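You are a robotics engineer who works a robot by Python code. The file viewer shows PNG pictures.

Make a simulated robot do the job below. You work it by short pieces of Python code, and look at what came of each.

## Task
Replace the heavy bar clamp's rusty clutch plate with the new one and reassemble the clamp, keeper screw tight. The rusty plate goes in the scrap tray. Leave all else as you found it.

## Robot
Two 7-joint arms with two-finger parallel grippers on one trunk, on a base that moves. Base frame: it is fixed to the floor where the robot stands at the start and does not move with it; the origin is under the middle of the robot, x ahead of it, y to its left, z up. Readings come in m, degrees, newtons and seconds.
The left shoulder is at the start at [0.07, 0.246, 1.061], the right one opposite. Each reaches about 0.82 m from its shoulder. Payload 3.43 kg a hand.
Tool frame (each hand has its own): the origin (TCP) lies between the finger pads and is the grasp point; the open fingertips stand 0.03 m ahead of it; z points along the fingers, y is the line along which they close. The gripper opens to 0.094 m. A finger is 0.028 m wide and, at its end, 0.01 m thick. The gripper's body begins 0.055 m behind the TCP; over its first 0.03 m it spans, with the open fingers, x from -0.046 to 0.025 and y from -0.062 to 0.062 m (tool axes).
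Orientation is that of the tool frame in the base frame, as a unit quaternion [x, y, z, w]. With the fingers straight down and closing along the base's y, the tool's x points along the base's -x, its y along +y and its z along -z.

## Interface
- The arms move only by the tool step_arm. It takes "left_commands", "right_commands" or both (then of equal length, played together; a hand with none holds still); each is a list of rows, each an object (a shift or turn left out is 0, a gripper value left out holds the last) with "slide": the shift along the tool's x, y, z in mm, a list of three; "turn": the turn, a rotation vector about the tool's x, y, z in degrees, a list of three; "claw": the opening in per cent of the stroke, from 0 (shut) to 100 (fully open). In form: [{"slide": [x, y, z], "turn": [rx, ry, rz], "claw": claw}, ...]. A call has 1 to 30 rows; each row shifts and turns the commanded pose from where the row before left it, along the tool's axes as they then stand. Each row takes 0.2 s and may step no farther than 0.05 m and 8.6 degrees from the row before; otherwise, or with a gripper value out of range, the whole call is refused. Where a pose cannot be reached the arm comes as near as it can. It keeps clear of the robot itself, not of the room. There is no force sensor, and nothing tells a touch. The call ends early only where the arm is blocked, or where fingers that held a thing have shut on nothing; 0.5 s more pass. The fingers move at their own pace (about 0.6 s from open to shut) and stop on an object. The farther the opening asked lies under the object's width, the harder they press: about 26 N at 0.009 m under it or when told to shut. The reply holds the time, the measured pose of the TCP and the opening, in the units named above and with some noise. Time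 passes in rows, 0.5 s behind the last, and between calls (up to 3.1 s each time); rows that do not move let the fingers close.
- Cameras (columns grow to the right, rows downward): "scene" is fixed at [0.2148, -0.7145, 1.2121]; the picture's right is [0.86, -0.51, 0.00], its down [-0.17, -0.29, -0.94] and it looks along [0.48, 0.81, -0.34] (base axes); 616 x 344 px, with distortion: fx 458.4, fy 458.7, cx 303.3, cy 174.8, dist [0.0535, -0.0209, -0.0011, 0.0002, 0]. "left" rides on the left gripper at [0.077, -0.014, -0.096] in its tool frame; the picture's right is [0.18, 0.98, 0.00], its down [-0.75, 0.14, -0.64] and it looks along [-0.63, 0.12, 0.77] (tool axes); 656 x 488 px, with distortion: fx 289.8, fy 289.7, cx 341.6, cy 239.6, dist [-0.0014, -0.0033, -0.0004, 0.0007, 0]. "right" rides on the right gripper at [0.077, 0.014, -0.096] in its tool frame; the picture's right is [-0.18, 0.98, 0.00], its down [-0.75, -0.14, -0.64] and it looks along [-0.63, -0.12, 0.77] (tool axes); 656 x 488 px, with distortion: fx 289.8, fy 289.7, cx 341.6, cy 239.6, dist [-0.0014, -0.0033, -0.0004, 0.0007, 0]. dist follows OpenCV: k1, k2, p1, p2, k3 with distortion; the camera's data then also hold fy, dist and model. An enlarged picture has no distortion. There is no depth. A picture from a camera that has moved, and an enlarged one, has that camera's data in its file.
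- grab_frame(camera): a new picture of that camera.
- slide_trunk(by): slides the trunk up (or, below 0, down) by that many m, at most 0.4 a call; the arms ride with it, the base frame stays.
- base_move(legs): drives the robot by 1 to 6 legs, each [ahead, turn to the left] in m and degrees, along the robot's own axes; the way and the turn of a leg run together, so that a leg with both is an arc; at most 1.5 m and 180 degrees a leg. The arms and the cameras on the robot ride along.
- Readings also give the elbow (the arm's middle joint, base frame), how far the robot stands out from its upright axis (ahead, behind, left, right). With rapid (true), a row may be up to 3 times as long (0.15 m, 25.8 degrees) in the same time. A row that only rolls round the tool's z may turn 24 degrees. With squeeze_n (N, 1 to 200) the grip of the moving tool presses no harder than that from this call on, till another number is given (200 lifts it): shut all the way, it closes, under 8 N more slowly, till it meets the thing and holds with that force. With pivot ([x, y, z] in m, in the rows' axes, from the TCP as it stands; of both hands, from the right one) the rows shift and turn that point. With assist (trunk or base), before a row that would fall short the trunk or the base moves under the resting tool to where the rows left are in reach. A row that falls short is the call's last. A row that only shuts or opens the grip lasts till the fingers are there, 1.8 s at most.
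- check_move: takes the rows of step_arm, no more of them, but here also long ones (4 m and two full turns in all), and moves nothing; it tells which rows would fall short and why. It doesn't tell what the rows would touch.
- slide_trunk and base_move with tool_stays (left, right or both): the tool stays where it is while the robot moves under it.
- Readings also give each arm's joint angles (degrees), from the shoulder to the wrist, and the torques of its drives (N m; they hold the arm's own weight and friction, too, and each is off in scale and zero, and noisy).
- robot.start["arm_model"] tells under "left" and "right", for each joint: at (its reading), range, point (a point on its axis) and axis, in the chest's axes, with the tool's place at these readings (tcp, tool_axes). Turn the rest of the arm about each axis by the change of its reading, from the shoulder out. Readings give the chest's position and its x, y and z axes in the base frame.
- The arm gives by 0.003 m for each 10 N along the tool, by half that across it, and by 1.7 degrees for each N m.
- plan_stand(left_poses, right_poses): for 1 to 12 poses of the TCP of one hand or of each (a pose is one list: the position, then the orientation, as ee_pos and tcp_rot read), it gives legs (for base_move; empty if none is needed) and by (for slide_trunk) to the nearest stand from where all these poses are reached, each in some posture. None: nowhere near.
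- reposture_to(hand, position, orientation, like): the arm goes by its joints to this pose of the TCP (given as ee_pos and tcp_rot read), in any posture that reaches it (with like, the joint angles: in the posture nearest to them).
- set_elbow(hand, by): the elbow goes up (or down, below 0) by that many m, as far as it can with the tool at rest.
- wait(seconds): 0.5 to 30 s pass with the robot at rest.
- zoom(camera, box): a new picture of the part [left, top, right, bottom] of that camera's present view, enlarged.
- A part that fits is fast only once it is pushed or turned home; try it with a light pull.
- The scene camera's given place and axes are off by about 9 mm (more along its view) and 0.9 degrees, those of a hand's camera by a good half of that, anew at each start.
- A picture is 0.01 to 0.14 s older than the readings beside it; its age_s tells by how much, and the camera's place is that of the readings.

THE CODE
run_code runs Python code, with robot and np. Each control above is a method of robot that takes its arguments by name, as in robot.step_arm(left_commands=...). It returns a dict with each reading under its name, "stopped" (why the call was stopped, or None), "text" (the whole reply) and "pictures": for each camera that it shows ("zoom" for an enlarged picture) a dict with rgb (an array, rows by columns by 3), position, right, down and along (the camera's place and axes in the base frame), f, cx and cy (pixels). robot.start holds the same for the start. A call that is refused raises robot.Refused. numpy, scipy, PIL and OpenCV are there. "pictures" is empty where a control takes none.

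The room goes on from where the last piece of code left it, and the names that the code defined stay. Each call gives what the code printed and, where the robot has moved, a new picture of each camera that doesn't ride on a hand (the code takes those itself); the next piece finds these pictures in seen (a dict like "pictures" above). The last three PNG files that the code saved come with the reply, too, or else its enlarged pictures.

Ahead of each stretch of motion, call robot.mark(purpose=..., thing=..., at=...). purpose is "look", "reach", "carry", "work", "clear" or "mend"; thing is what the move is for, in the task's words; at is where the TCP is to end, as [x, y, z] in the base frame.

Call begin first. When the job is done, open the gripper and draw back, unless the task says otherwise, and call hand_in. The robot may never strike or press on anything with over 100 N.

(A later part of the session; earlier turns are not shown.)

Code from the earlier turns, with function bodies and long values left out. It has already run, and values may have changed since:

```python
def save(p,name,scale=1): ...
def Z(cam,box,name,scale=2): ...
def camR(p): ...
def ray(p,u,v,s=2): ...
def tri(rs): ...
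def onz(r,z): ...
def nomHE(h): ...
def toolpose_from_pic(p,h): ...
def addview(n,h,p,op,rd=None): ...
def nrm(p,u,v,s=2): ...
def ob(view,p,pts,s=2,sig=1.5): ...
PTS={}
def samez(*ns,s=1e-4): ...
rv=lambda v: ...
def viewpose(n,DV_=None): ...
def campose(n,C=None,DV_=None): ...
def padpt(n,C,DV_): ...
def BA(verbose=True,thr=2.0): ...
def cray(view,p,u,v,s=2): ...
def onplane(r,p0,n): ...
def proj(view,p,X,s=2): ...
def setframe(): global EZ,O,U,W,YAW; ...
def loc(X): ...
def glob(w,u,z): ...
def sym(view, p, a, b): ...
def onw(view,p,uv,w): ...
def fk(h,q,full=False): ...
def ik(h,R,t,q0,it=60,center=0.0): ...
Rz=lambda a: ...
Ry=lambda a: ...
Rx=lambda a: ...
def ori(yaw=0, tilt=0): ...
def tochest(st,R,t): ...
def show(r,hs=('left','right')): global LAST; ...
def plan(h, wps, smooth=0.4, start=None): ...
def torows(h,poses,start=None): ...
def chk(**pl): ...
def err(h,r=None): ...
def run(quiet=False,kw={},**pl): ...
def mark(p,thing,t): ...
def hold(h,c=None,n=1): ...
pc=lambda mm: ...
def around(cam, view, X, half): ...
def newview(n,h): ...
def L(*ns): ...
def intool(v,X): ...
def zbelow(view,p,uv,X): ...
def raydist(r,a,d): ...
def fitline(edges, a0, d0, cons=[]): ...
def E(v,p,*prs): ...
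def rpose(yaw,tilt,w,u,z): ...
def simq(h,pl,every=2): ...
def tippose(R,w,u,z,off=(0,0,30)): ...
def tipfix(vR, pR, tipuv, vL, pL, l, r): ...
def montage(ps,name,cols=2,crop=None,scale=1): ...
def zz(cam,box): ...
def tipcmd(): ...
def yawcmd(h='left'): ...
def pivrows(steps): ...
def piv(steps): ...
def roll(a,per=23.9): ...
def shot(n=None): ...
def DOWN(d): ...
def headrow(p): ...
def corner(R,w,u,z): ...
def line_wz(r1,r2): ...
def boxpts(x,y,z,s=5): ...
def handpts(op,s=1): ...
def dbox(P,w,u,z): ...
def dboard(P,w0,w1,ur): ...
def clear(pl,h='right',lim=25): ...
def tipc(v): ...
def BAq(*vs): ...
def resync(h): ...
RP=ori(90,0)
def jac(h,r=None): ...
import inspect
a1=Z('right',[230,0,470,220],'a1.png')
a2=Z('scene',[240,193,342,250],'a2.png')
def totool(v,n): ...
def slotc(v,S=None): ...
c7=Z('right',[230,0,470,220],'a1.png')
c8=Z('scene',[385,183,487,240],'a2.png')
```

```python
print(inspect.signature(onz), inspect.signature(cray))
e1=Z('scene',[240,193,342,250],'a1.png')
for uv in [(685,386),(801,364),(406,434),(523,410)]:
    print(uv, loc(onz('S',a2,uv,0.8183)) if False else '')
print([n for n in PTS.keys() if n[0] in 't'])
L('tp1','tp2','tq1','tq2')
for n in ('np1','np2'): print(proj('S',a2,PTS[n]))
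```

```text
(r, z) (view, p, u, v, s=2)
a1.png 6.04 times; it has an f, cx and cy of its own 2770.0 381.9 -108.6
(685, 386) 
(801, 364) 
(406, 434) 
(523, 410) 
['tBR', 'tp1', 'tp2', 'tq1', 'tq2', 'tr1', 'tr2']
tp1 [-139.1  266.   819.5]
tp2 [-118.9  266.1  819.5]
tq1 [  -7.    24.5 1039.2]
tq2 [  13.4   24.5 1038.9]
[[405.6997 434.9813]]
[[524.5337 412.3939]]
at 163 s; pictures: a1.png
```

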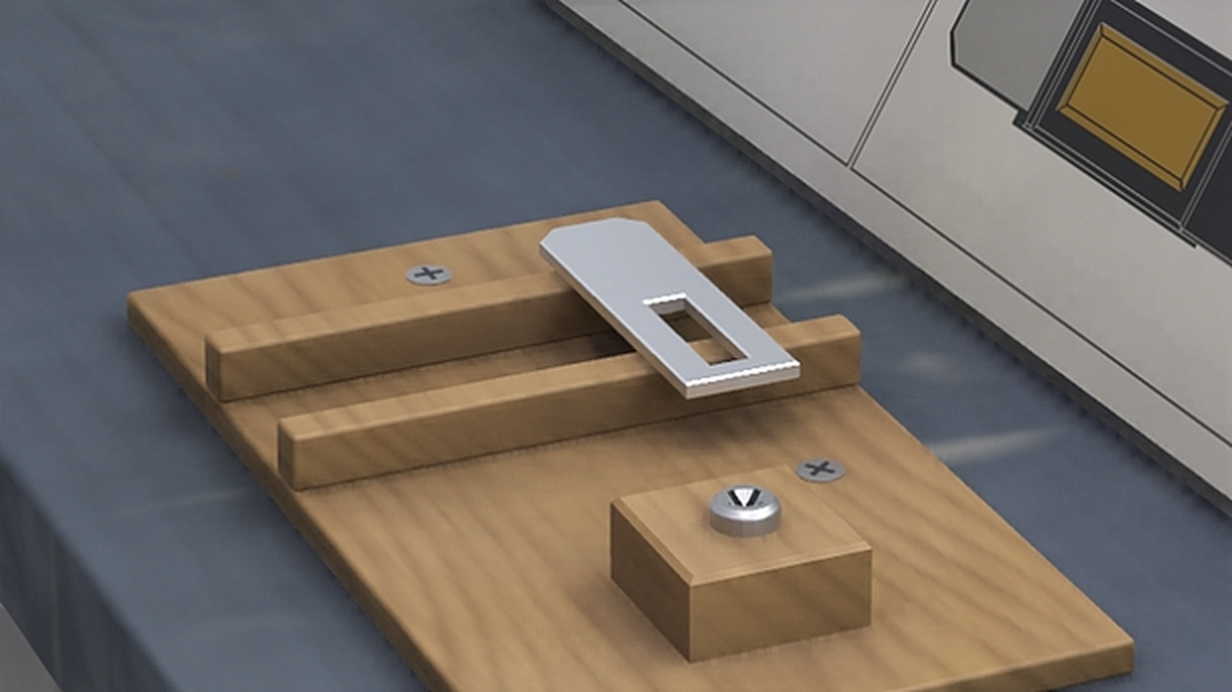

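```python
for uv in [(685,386),(801,364),(406,434),(524,411),(540,243),(648,222),(278,287),(386,266)]:
    X=onz(cray('S',a2,*uv),0.8183)
    print(uv, loc(X).round(1))
TG=tippose(RP,-129.2,325.5,816.5)
wps=[(*tippose(RP,2.5,98,922),60,pc(28)),(*tippose(RP,-85,108,925),160),(*tippose(RP,-129,300,870),220),(*tippose(RP,-129.2,325.5,835),120),(*TG,40)]
pl=plan('right',wps)
print(clear(pl)); chk(right=pl)
```

```text
(685, 386) [-139.5  266.8  818.3]
(801, 364) [-118.9  266.8  818.3]
(406, 434) [-186.7  268.6  818.3]
(524, 411) [-166.6  268.7  818.3]
(540, 243) [-139.4  327.6  818.3]
(648, 222) [-119.1  328.3  818.3]
(278, 287) [-186.2  328.5  818.3]
(386, 266) [-166.7  329.2  818.3]
clearance {('bar', 'tips'): (17.9, 0), ('jaw', 'tips'): (7.5, 0), ('bar', 'fing'): (17.9, 0), ('bar', 'body'): (7.6, 0), ('bar', 'cam'): (3.7, 1), ('bar', 'flange'): (8.0, 0), ('board', 'body'): (23.2, 2), ('table', 'tips'): (16.2, 15)}
None
16 rows: every row is in reach
at 163 s; pictures: scene
```

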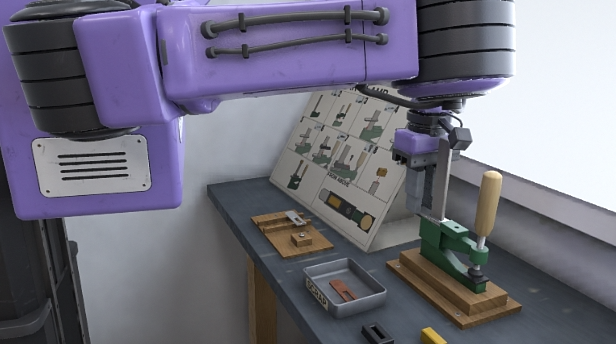

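```python
TG=tippose(RP,-129.4,326.3,816.0)
wps=[(*tippose(RP,3.0,86,915),60),(*tippose(RP,1.5,95,932),90),(*tippose(RP,-85,108,935),160),(*tippose(RP,-129,300,870),220),(*tippose(RP,-129.4,326.3,835),120),(*TG,40)]
pl=plan('right',wps)
print(clear(pl)); chk(right=pl); print(type(pl), pl[0])
```

```text
clearance {('bar', 'tips'): (16.7, 0), ('jaw', 'tips'): (7.1, 0), ('bar', 'fing'): (16.7, 0), ('bar', 'body'): (6.4, 0), ('bar', 'cam'): (8.0, 1), ('bar', 'flange'): (8.3, 0), ('table', 'tips'): (15.7, 16)}
None
17 rows: every row is in reach
<class 'list'> (array([[-0.1092, -0.994 ,  0.    ],
       [-0.994 ,  0.1092,  0.    ],
       [-0.    , -0.    , -1.    ]]), array([ 0.7488, -0.2038,  0.9323]), np.float64(0.0))
at 163 s; pictures: scene
```

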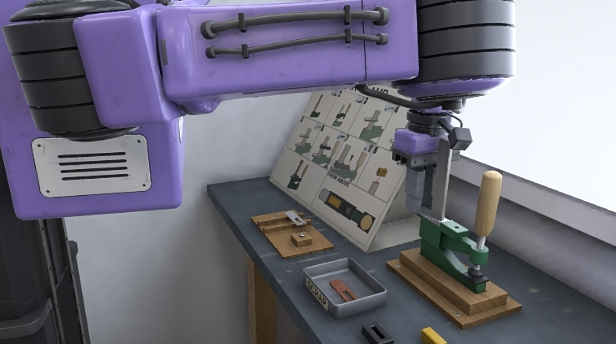

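```python
mark('clear','new clutch plate',tippose(RP,1.5,95,932)[1])
r=run(right=hold('right',pc(28),1))
e2=Z('scene',[385,183,487,240],'a3.png')
mark('reach','top clutch plate',TG[1])
pl=plan('right',wps)
r=run(right=pl)
newview('R40','right')
e3=Z('right',[230,0,470,220],'a1.png')
e4=Z('scene',[240,193,342,250],'a2.png')
e2=Z('scene',[385,183,487,240],'a3.png')
```

```text
t 163.6 stopped None base [0.2747, -0.0244, -17.9] chest z 1.1595
  right [  2.5  84.3 929.9] ypr [90.03  0.16 -0.01] op 0.0284 q [97.1, 19.6, 75.3, 89.2, -55.1, -93.3, -5.9] tau [18.12, 0.16, 8.7, -0.78, 0.04, 0.02, 0.03] elb [-204. -171. 1190.]
   meas-cmd right [-0.6  0.3  0.5] [-0.16 -0.01  0.03] cmd [  3.1  84.  929.4]
a3.png 6.10 times; it has an f, cx and cy of its own 2796.6 -496.3 -50.1
t 167.4 stopped None base [0.2747, -0.0244, -17.9] chest z 1.1601
  right [-129.6  327.3  846.1] ypr [90.03  0.16 -0.01] op 0.0284 q [89.8, -18.4, 69.9, 80.1, -62.6, -83.5, 20.1] tau [13.18, -0.33, 7.93, -0.74, -0.02, 0.08, 0.01] elb [-181.   15. 1148.]
   meas-cmd right [-0.2  1.   0.1] [-0.16 -0.01  0.03] cmd [-129.4  326.3  846. ]
   pic-cmd R40 [-0.2  1.3  1.1] [-0.31  0.1   0.07]
a1.png 2.21 times; it has an f, cx and cy of its own 641.4 309.7 532.1
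a2.png 6.04 times; it has an f, cx and cy of its own 2770.0 381.9 -108.6
a3.png 6.10 times; it has an f, cx and cy of its own 2796.6 -496.3 -50.1
at 167 s; pictures: scene, a1.png, a2.png, a3.png
```

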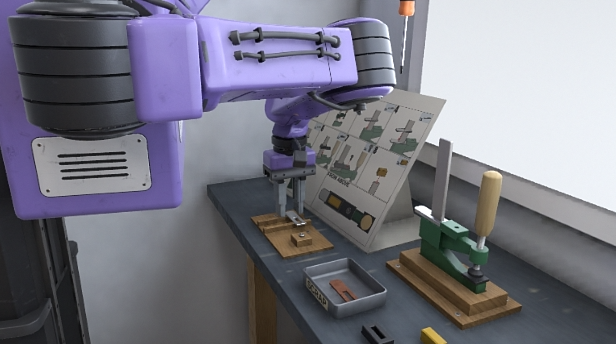

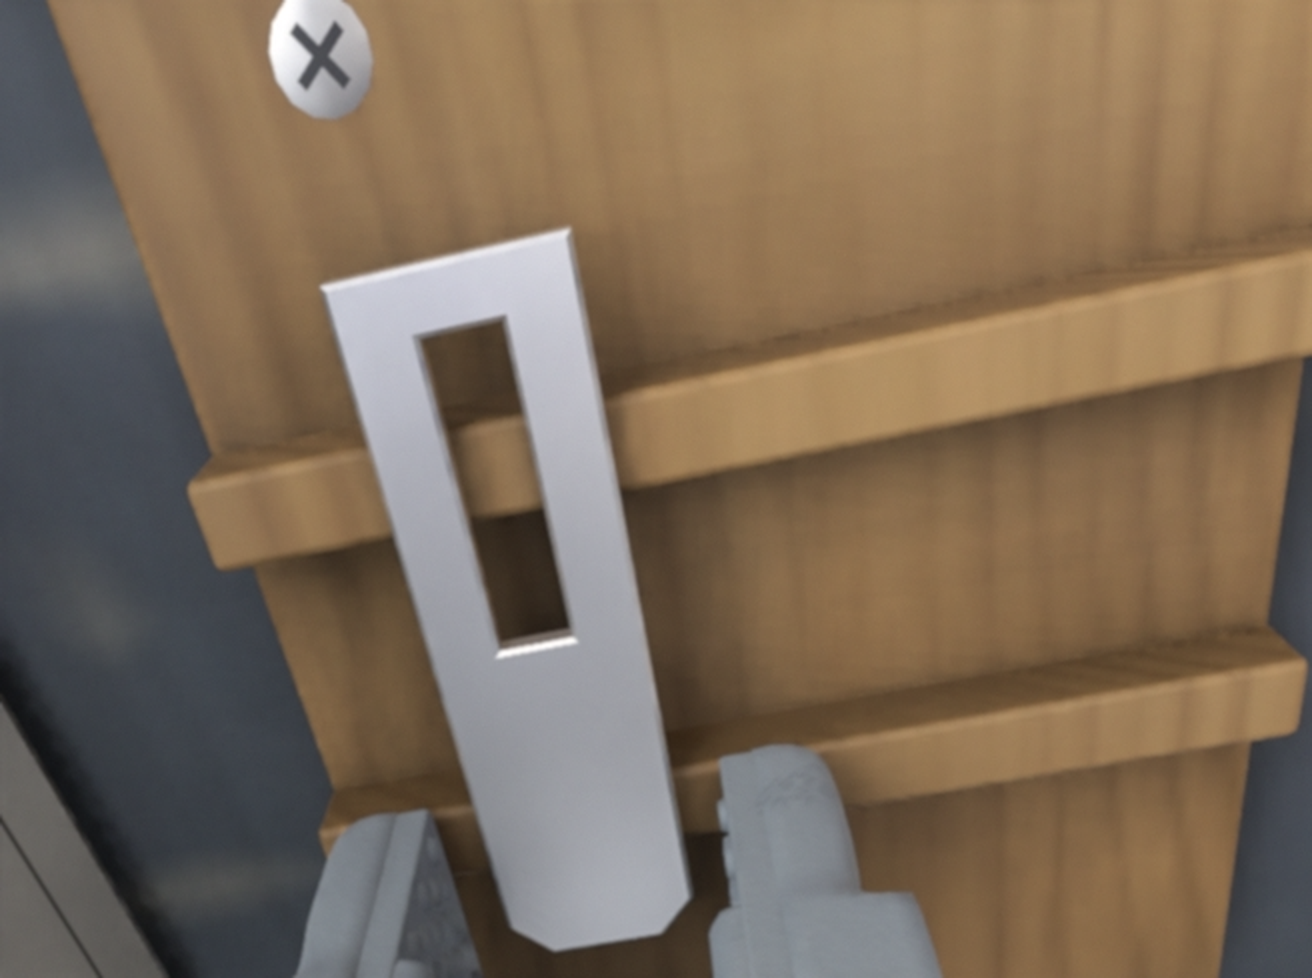

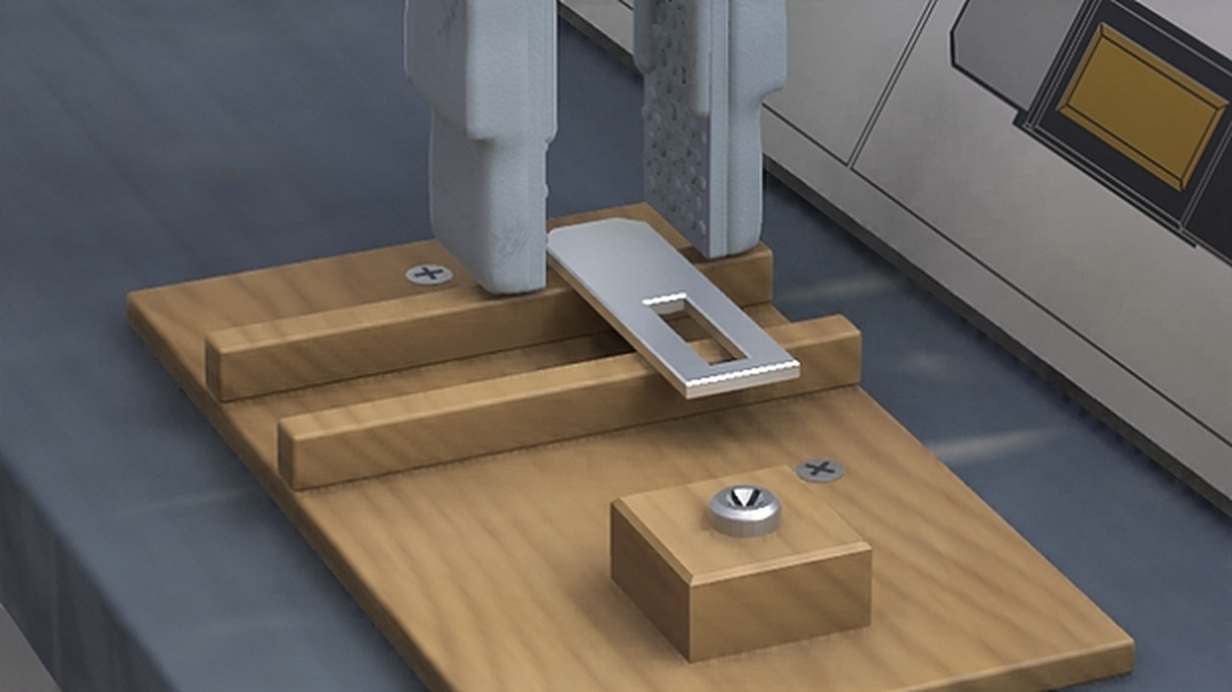

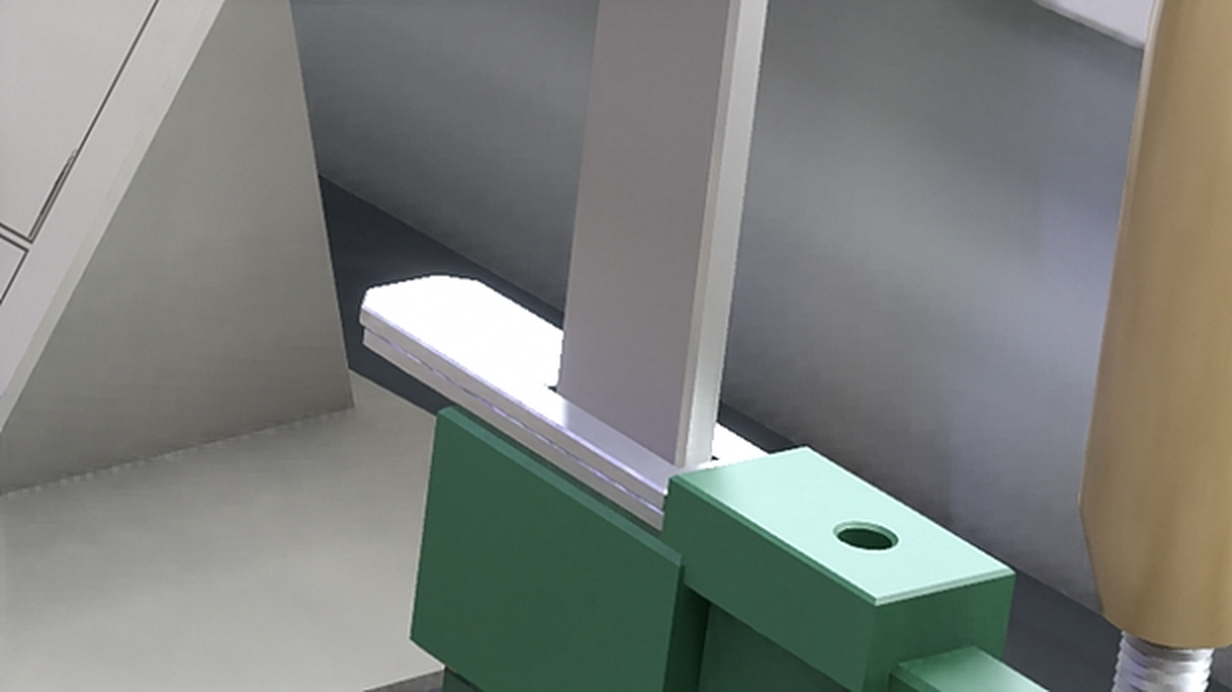

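```python
ob('R40',e3,{'hs1':(321,56),'ts1':(570,229),'ts2':(321,287),'@R40:++':(720,758),'@R40:+-':(427,810)})
ob('S',e4,{'ts1':(685,386),'ts2':(801,364),'@R40:++':(546,287,2),'@R40:+-':(709,256,2.5)})
ob('R33',a1,{'np1':(577,255),'np2':(328,312),'@R33:++':(720,758),'@R33:+-':(427,810)})
ob('S',a2,{'@R33:++':(278,340,2),'@R33:+-':(448,309,2.5)})
BAq('R40','R33'); print(tipc('R40'),tipc('R33')); L('ts1','ts2','np1','np2')
```

```text
rms 0.4458407974355204 cost 115.22405397618469
  big R1 bd4R [-2.1 -1.6]
  big R38 hbBR [0.4 2. ]
pad [-0.23  0.85 -0.12] [] +- [0.06 0.04 0.33] []
R33 [0.54 0.18 0.05] [-0.01 -0.01  0.02]
R40 [ 0.14 -0.41  0.4 ] [-0.02 -0.01 -0.  ]
[-129.5  326.9  817. ] [-177.   326.8  816.2]
ts1 [-139.3  266.7  818.3]
ts2 [-119.2  266.8  818.3]
np1 [-187.   268.3  818.2]
np2 [-166.8  268.4  818.2]
at 167 s; pictures: none, as the robot has not moved
```

```python
r=run(right=plan('right',[(*tippose(RP,-129.3,325.9,815.1),10)]))
r=run(right=hold('right',0,1),kw=dict(squeeze_n=18))
f1=Z('right',[230,0,470,220],'a1.png')
f2=Z('scene',[240,193,342,250],'a2.png')
```

```text
t 168.1 stopped None base [0.2747, -0.0244, -17.9] chest z 1.1601
  right [-128.8  326.4  846.5] ypr [90.03  0.16 -0.01] op 0.0283 q [89.8, -18.3, 69.8, 80.2, -62.7, -83.4, 20.0] tau [12.44, -0.6, 7.33, -0.68, 0.13, 0.11, -0.01] elb [-182.   15. 1147.]
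   meas-cmd right [0.5 0.5 1.4] [-0.16 -0.01  0.03] cmd [-129.3  325.9  845.1]
t 169.4 stopped None base [0.2747, -0.0244, -17.9] chest z 1.1601
  right [-128.8  326.5  846.5] ypr [90.03  0.32 -0.02] op 0.0193 q [89.8, -18.3, 69.8, 80.1, -62.6, -83.4, 20.0] tau [12.99, -0.31, 7.26, -0.5, 0.02, 0.07, -0.02] elb [-182.   15. 1147.]
   meas-cmd right [0.5 0.6 1.4] [-0.32 -0.02  0.03] cmd [-129.3  325.9  845.1]
a1.png 2.21 times; it has an f, cx and cy of its own 641.4 309.7 532.1
a2.png 6.04 times; it has an f, cx and cy of its own 2770.0 381.9 -108.6
at 169 s; pictures: scene, a1.png, a2.png
```

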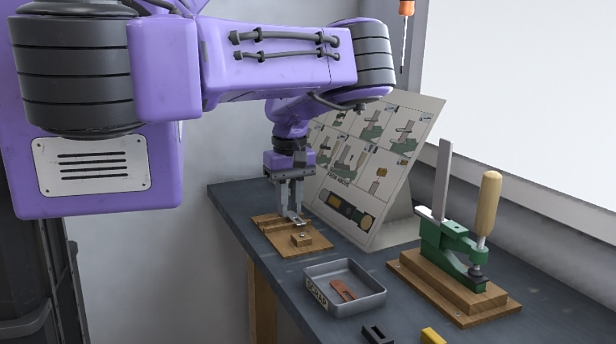

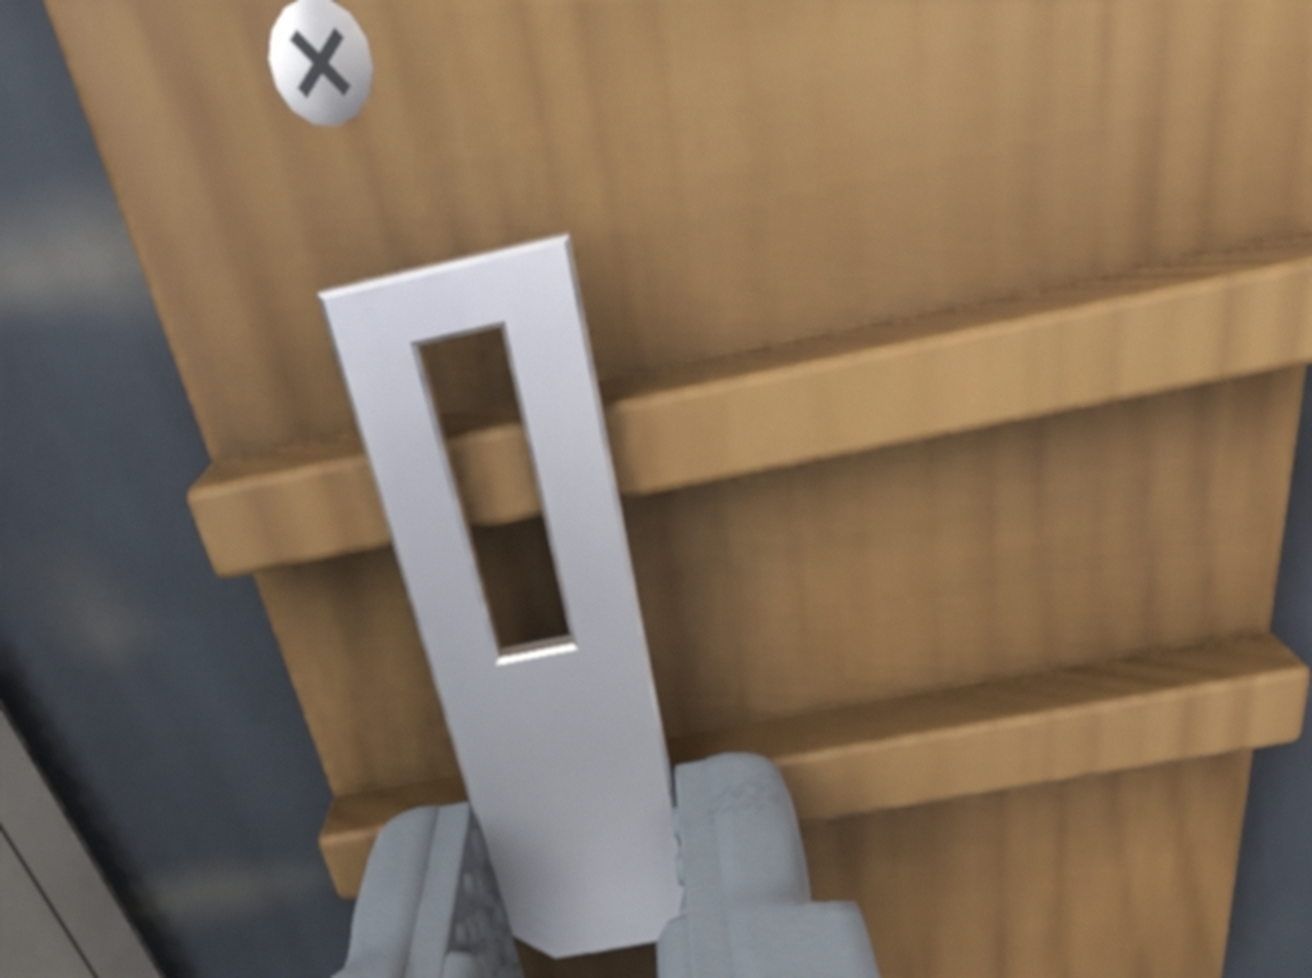

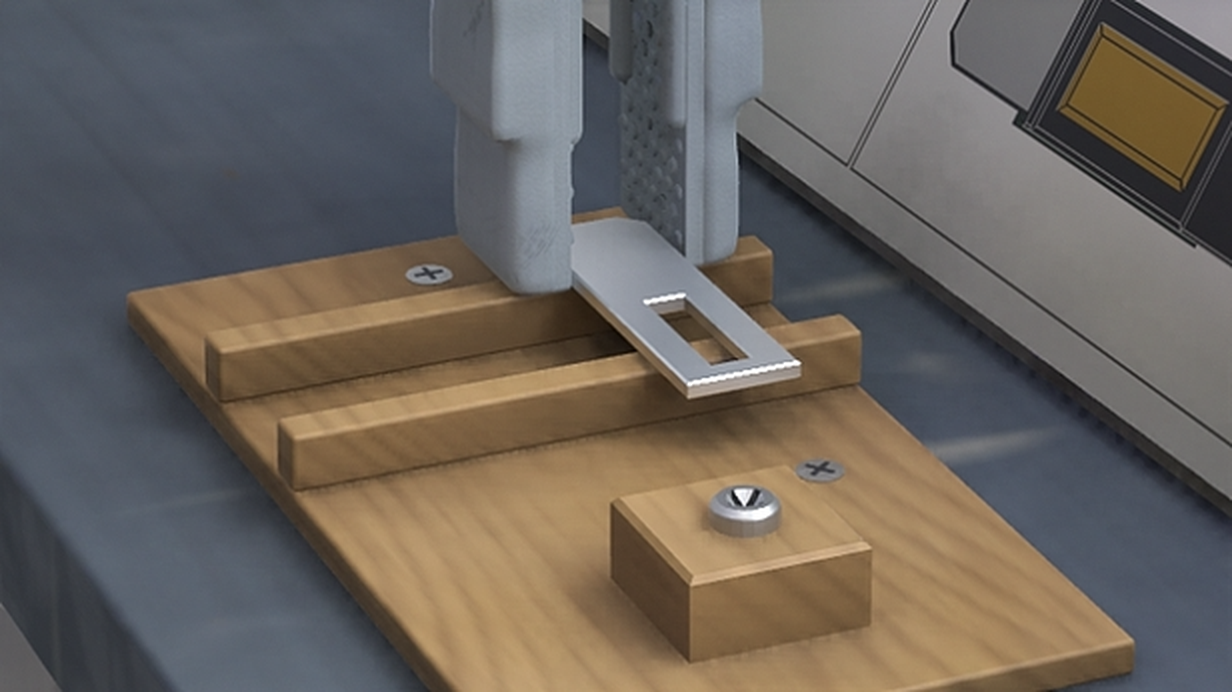

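```python
BT=tippose(RP,2.15,84.9,1034)
wps=[(*tippose(RP,-129.3,325.9,830),50),(*tippose(RP,-130,290,905),180),(*tippose(RP,-60,105,1044),220),(*tippose(RP,-10,86,1041),100),(*BT,40)]
pl=plan('right',wps); clear(pl)
mark('carry','top clutch plate',tippose(RP,2.4,85,904)[1])
r=run(right=pl)
newview('R41','right')
f3=Z('right',[280,50,370,160],'a1.png')
f4=Z('scene',[395,108,497,165],'a2.png')
f5=Z('right',[230,0,470,220],'a3.png')
```

```text
clearance {('table', 'tips'): (17.3, 0), ('bar', 'tips'): (17.1, 14)}
t 173.0 stopped None base [0.2747, -0.0244, -17.9] chest z 1.1574
  right [   2.    84.1 1064.7] ypr [90.19  0.    0.  ] op 0.0194 q [108.7, 19.9, 82.6, 87.2, -37.1, -109.6, -0.5] tau [17.72, 0.97, 8.52, -2.42, -0.04, 0.1, -0.03] elb [-218. -167. 1246.]
   meas-cmd right [-0.1 -0.8  0.7] [ 0.   -0.    0.19] cmd [   2.2   84.9 1064. ]
   pic-cmd R41 [-1.1 -0.6  0.8] [-0.16  0.1   0.04]
a1.png 4.43 times; it has an f, cx and cy of its own 1284.9 401.9 841.6
a2.png 6.09 times; it has an f, cx and cy of its own 2792.7 -554.9 405.1
a3.png 2.21 times; it has an f, cx and cy of its own 641.4 309.7 532.1
at 173 s; pictures: scene, a1.png, a2.png, a3.png
```

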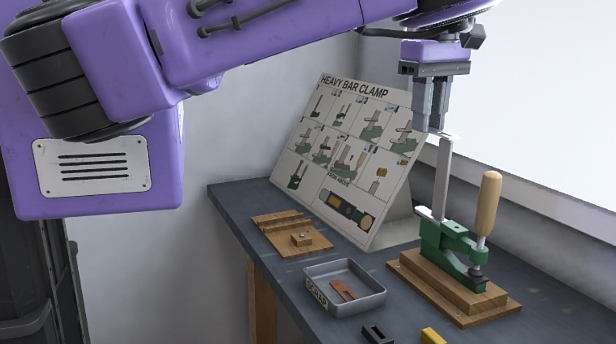

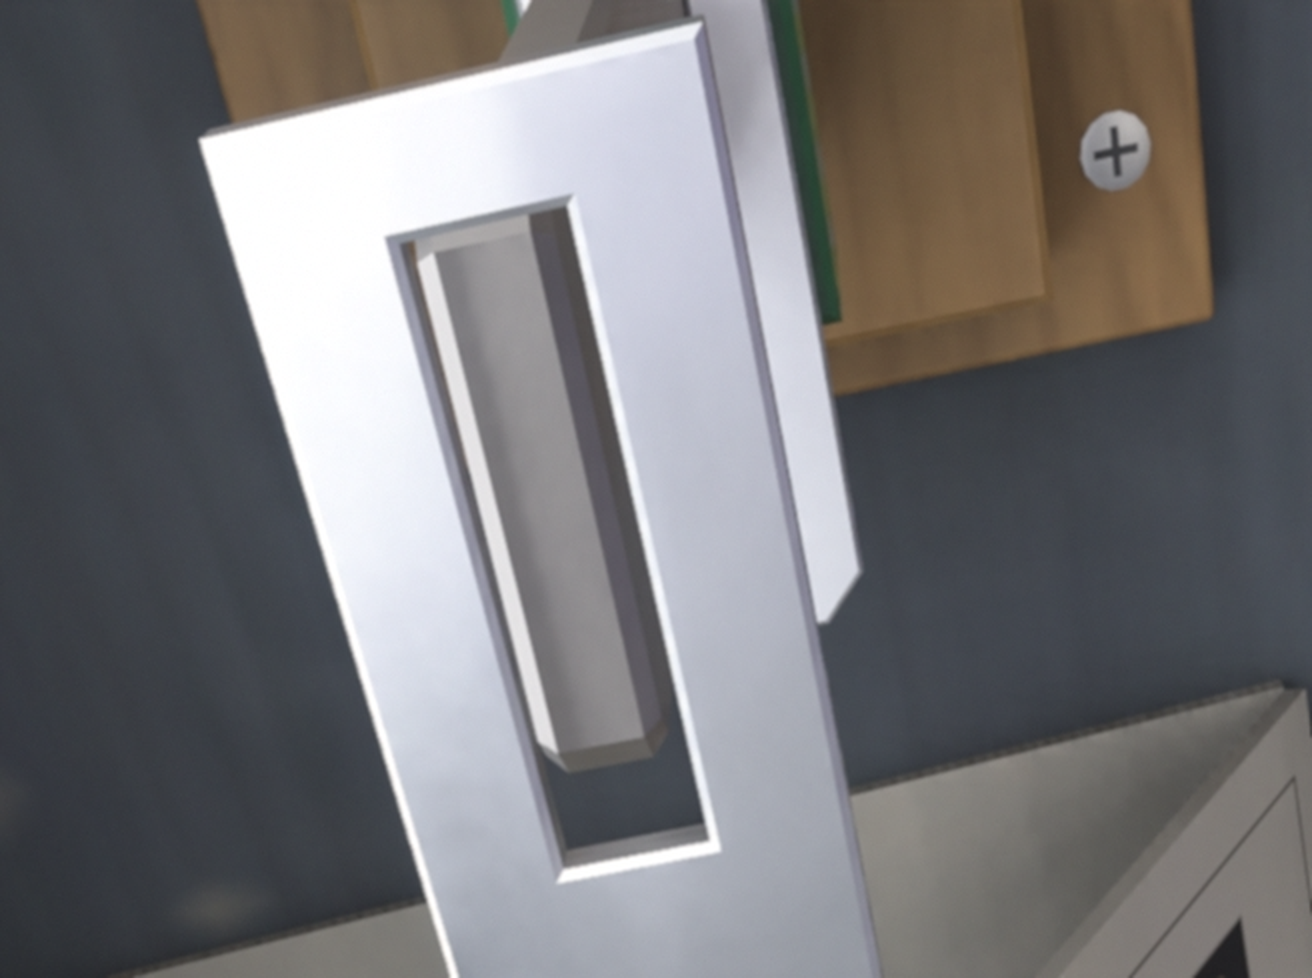

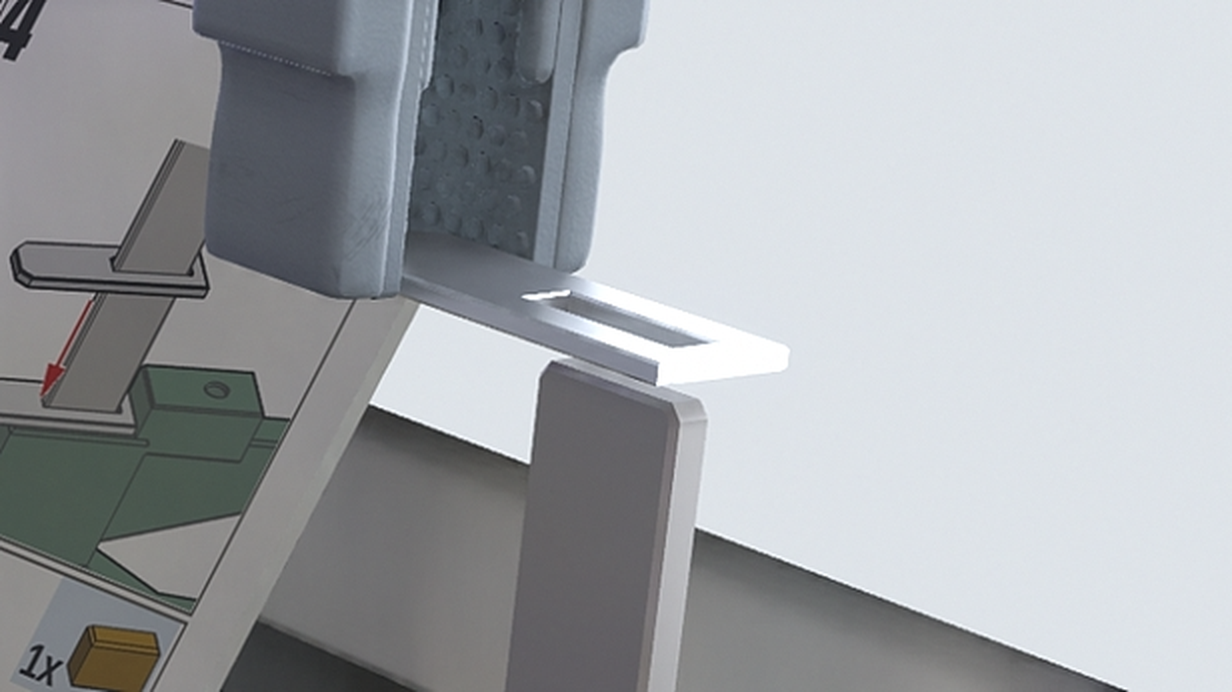

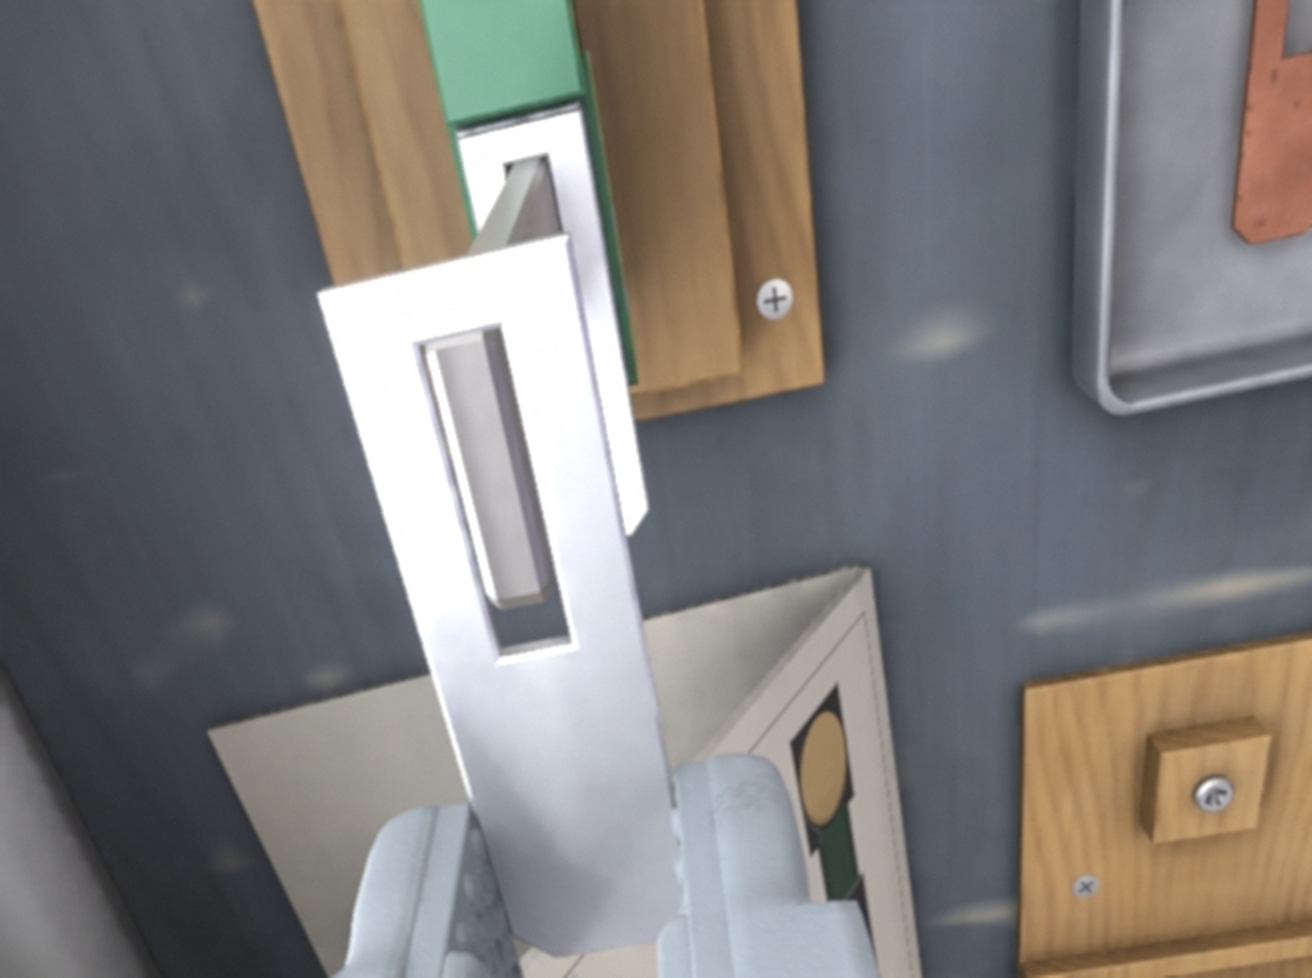

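```python
ob('R41',f3,{'btBR':(434,253,3),'btFR':(531,232,3),'btBL':(557,755,3),'btFL':(645,738,3),'ssL':(1116,151,3),'jawFLt':(842,319,4),'msBR':(385,236,3),'msFR':(573,195,3),'msFL':(720,851,3),'msBL':(557,883,3),'mcF':(701,22,3)})
ob('R41',f5,{'hs1':(1085,887),'hbBR':(1025,688,2.5)})
ob('S',f4,{'msFR':(674,347,2),'msBR':(720,340,3),'msFL':(520,298,3),'msBL':(569,291,3),'mcF':(656,362,2)})
BAq('R41'); print(tipc('R41')); L('msFR','msBR','msFL','msBL','mcF')
SLOT2={n:intool('R41',PTS[n]) for n in ('msFR','msBR','msFL','msBL')}
print(slotc('R41',SLOT2), np.mean([loc(PTS[n]) for n in ('btFR','btBR','btFL','btBL')],0))
```

```text
rms 0.4427367500465141 cost 119.10805448088
  big R1 bd4R [-2.1 -1.6]
pad [-0.23  0.85 -0.12] [] +- [0.06 0.04 0.33] []
R41 [-0.38  1.08 -0.2 ] [0.   0.01 0.03]
[   1.    85.1 1034.5]
msFR [  -2.6   29.7 1037.8]
msBR [   5.    29.8 1037.8]
msFL [  -2.8   56.7 1037.4]
msBL [   4.9   56.7 1037.6]
mcF [  -8.8   25.1 1037.6]
[   1.12   43.2  1037.65] [   2.4     42.725 1030.15 ]
at 173 s; pictures: none, as the robot has not moved
```

```python
r=run(right=plan('right',[(*tippose(RP,3.35,84.4,1032),8),(*tippose(RP,3.3,84.35,1020),16)]))
newview('R42','right')
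g7=Z('right',[280,50,370,160],'a1.png')
g8=Z('scene',[395,108,497,165],'a2.png')
```

```text
t 174.7 stopped None base [0.2747, -0.0244, -17.9] chest z 1.1574
  right [   3.6   85.2 1053.3] ypr [90.19  0.09  0.08] op 0.0194 q [107.5, 19.9, 81.9, 87.3, -39.0, -108.0, -1.3] tau [17.84, 1.85, 8.48, -1.79, -0.13, 0.09, -0.05] elb [-214. -171. 1239.]
   meas-cmd right [0.3 0.8 3.3] [-0.09  0.08  0.19] cmd [   3.3   84.3 1050. ]
   pic-cmd R42 [ 0.1 -0.   1.6] [-0.24  0.11  0.03]
a1.png 4.43 times; it has an f, cx and cy of its own 1284.9 401.9 841.6
a2.png 6.09 times; it has an f, cx and cy of its own 2792.7 -554.9 405.1
at 175 s; pictures: scene, a1.png, a2.png
```

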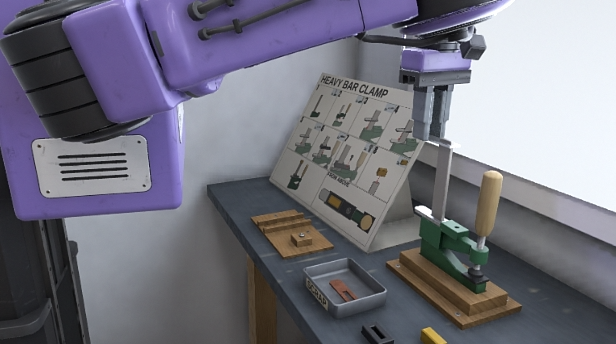

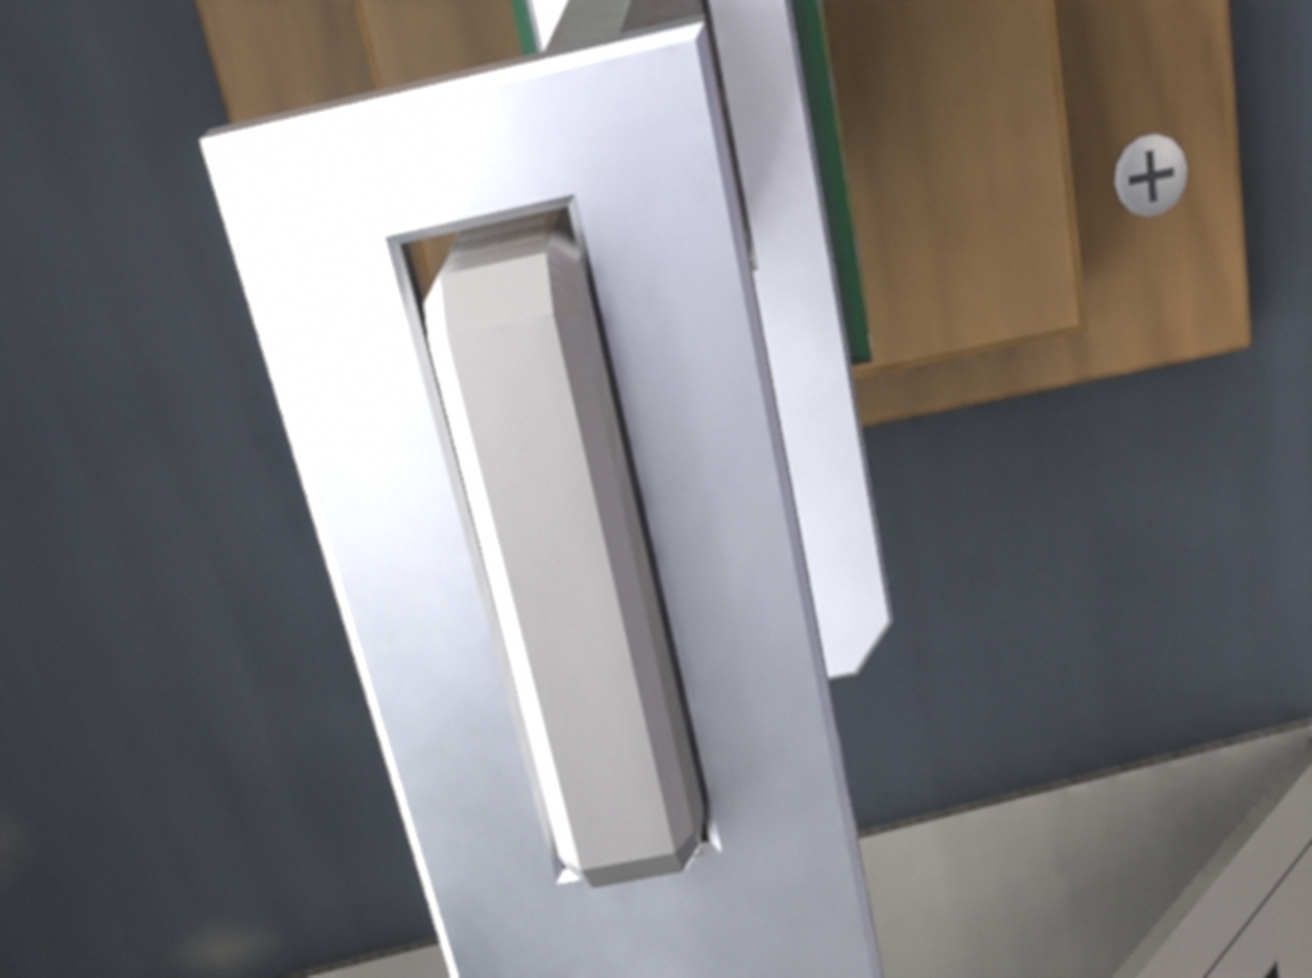

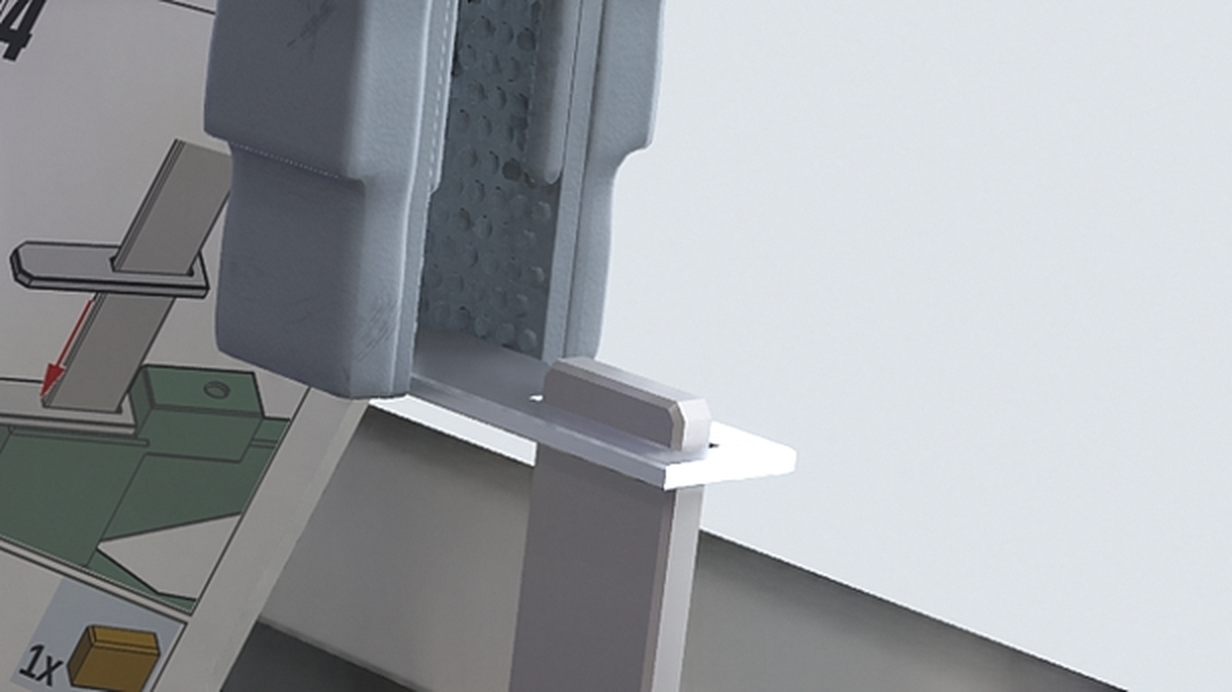

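```python
r=run(right=plan('right',[(*tippose(RP,2.3,84.7,1018),8),(*tippose(RP,2.3,84.7,1010),25),(*tippose(RP,2.45,84.9,955),45)]))
newview('R43','right')
h7=Z('right',[230,0,470,220],'a1.png')
h8=Z('scene',[390,150,492,207],'a2.png')
```

```text
t 177.4 stopped None base [0.2747, -0.0244, -17.9] chest z 1.1572
  right [  2.2  85.1 985.3] ypr [90.19  0.09  0.08] op 0.0194 q [100.5, 20.3, 80.5, 89.4, -48.5, -101.8, -2.6] tau [18.19, 0.73, 9.07, -1.14, -0.14, 0.1, 0.03] elb [-209. -173. 1204.]
   meas-cmd right [-0.3  0.2  0.3] [-0.09  0.08  0.19] cmd [  2.4  84.9 985. ]
   pic-cmd R43 [ 1.2 -0.   1.5] [-0.16  0.    0.05]
a1.png 2.21 times; it has an f, cx and cy of its own 641.4 309.7 532.1
a2.png 6.09 times; it has an f, cx and cy of its own 2792.7 -525.5 150.6
at 177 s; pictures: scene, a1.png, a2.png
```

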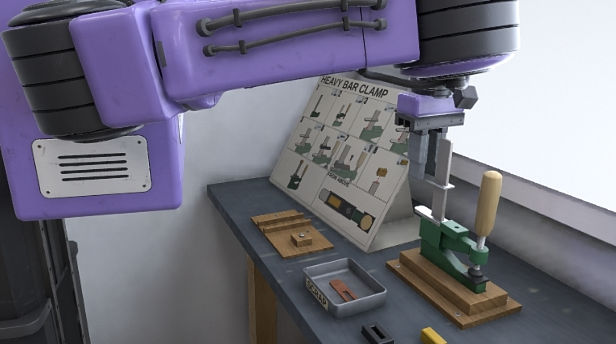

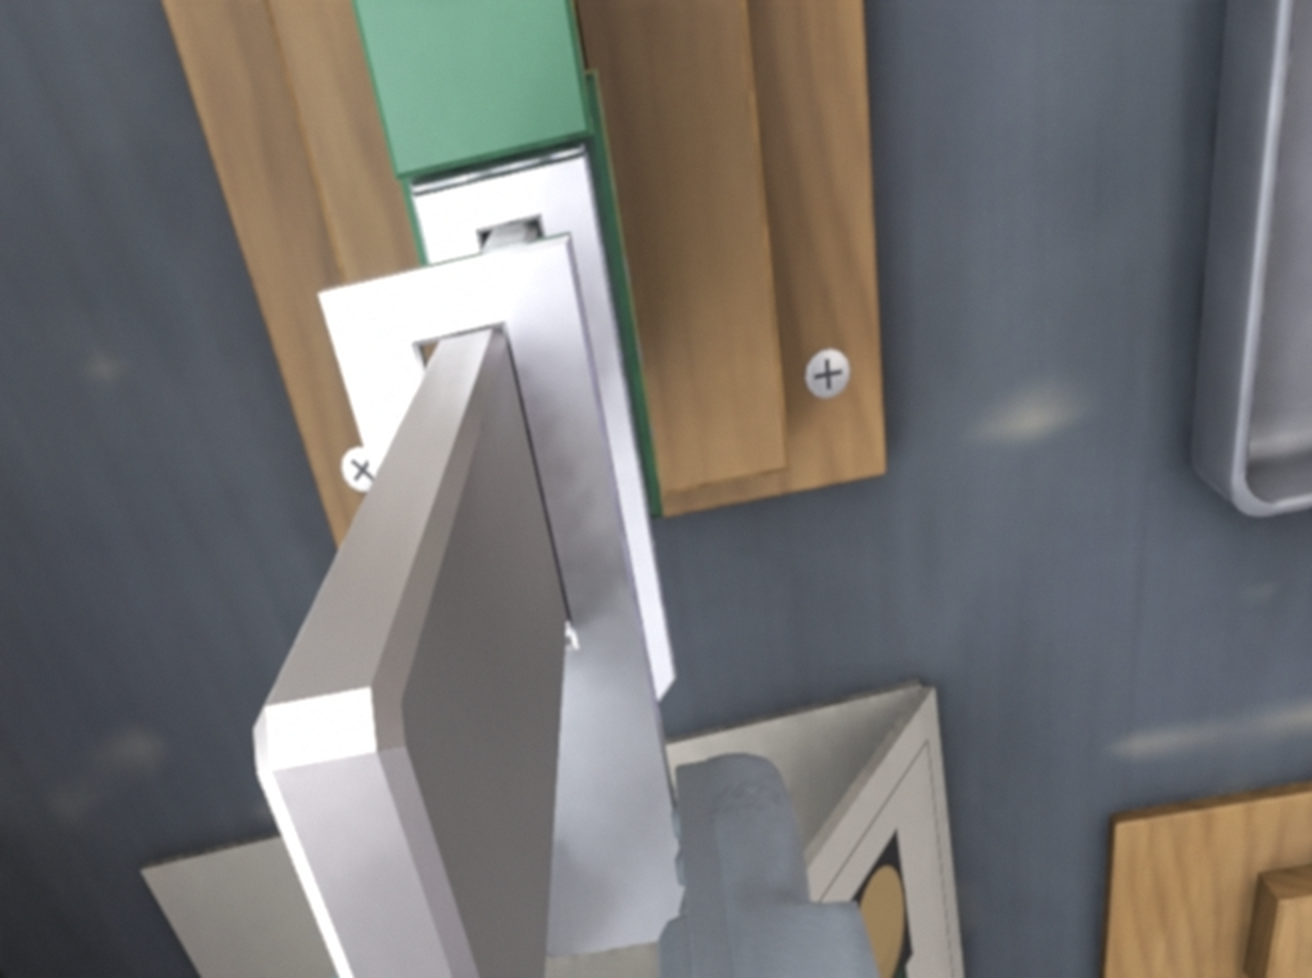

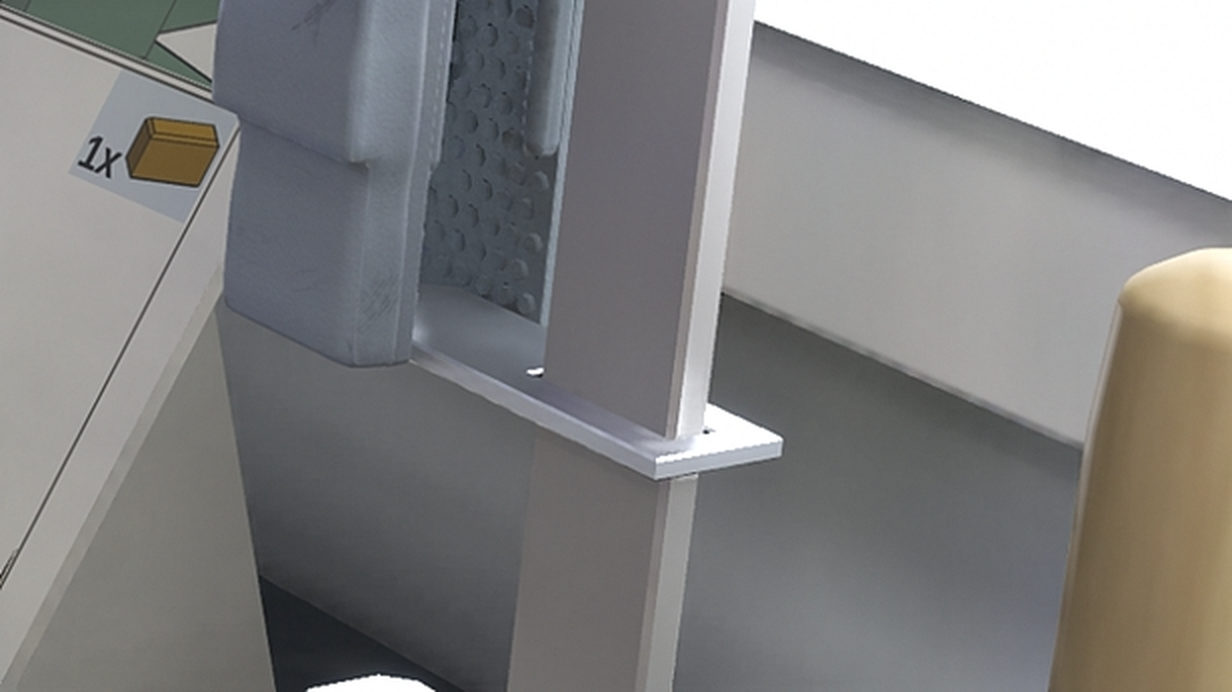

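```python
ob('R43',h7,{'ssL':(827,374),'ssBL':(362,470),'jawFLt':(662,517,2.5),'hbBR':(1114,823,2.5),'bsFR':(370,687,2.5),'bsBR':(266,706,2.5),'btFR':(376,752,2.5),'btBR':(273,770,2.5),'m3cF':(568,237,2)})
ob('S',h8,{'m3cF':(655,459,2)})
BAq('R43'); print(tipc('R43'), slotc('R43',SLOT2)); L('m3cF','mcF')
```

```text
rms 0.4402550106967321 cost 121.94629925795999
  big R1 bd4R [-2.1 -1.6]
pad [-0.23  0.86 -0.13] [] +- [0.06 0.04 0.33] []
R43 [-0.11  0.41  1.2 ] [-0.05  0.08 -0.  ]
[  2.7  85.3 957.1] [  2.9   43.4  960.25]
m3cF [ -6.9  25.3 960.4]
mcF [  -8.8   25.1 1037.6]
at 177 s; pictures: none, as the robot has not moved
```

```python
r=run(right=plan('right',[(*tippose(RP,2.15,84.4,950),25),(*tippose(RP,2.5,84.3,910),45),(*tippose(RP,2.5,84.3,903.2),15)]))
newview('R44','right')
i7=Z('right',[230,0,470,220],'a1.png')
i8=Z('scene',[385,183,487,240],'a2.png')
```

```text
t 179.7 stopped None base [0.2747, -0.0244, -17.9] chest z 1.1578
  right [  2.   84.8 934. ] ypr [90.19  0.    0.  ] op 0.0193 q [95.0, 20.3, 78.6, 89.5, -56.0, -96.5, -4.4] tau [18.34, 0.81, 8.88, -0.22, -0.06, 0.1, 0.06] elb [-205. -172. 1178.]
   meas-cmd right [-0.5  0.5  0.8] [ 0.   -0.    0.19] cmd [  2.5  84.3 933.2]
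   pic-cmd R44 [-0.5 -0.4  2.2] [-0.18  0.01  0.14]
a1.png 2.21 times; it has an f, cx and cy of its own 641.4 309.7 532.1
a2.png 6.10 times; it has an f, cx and cy of its own 2796.6 -496.3 -50.1
at 180 s; pictures: scene, a1.png, a2.png
```

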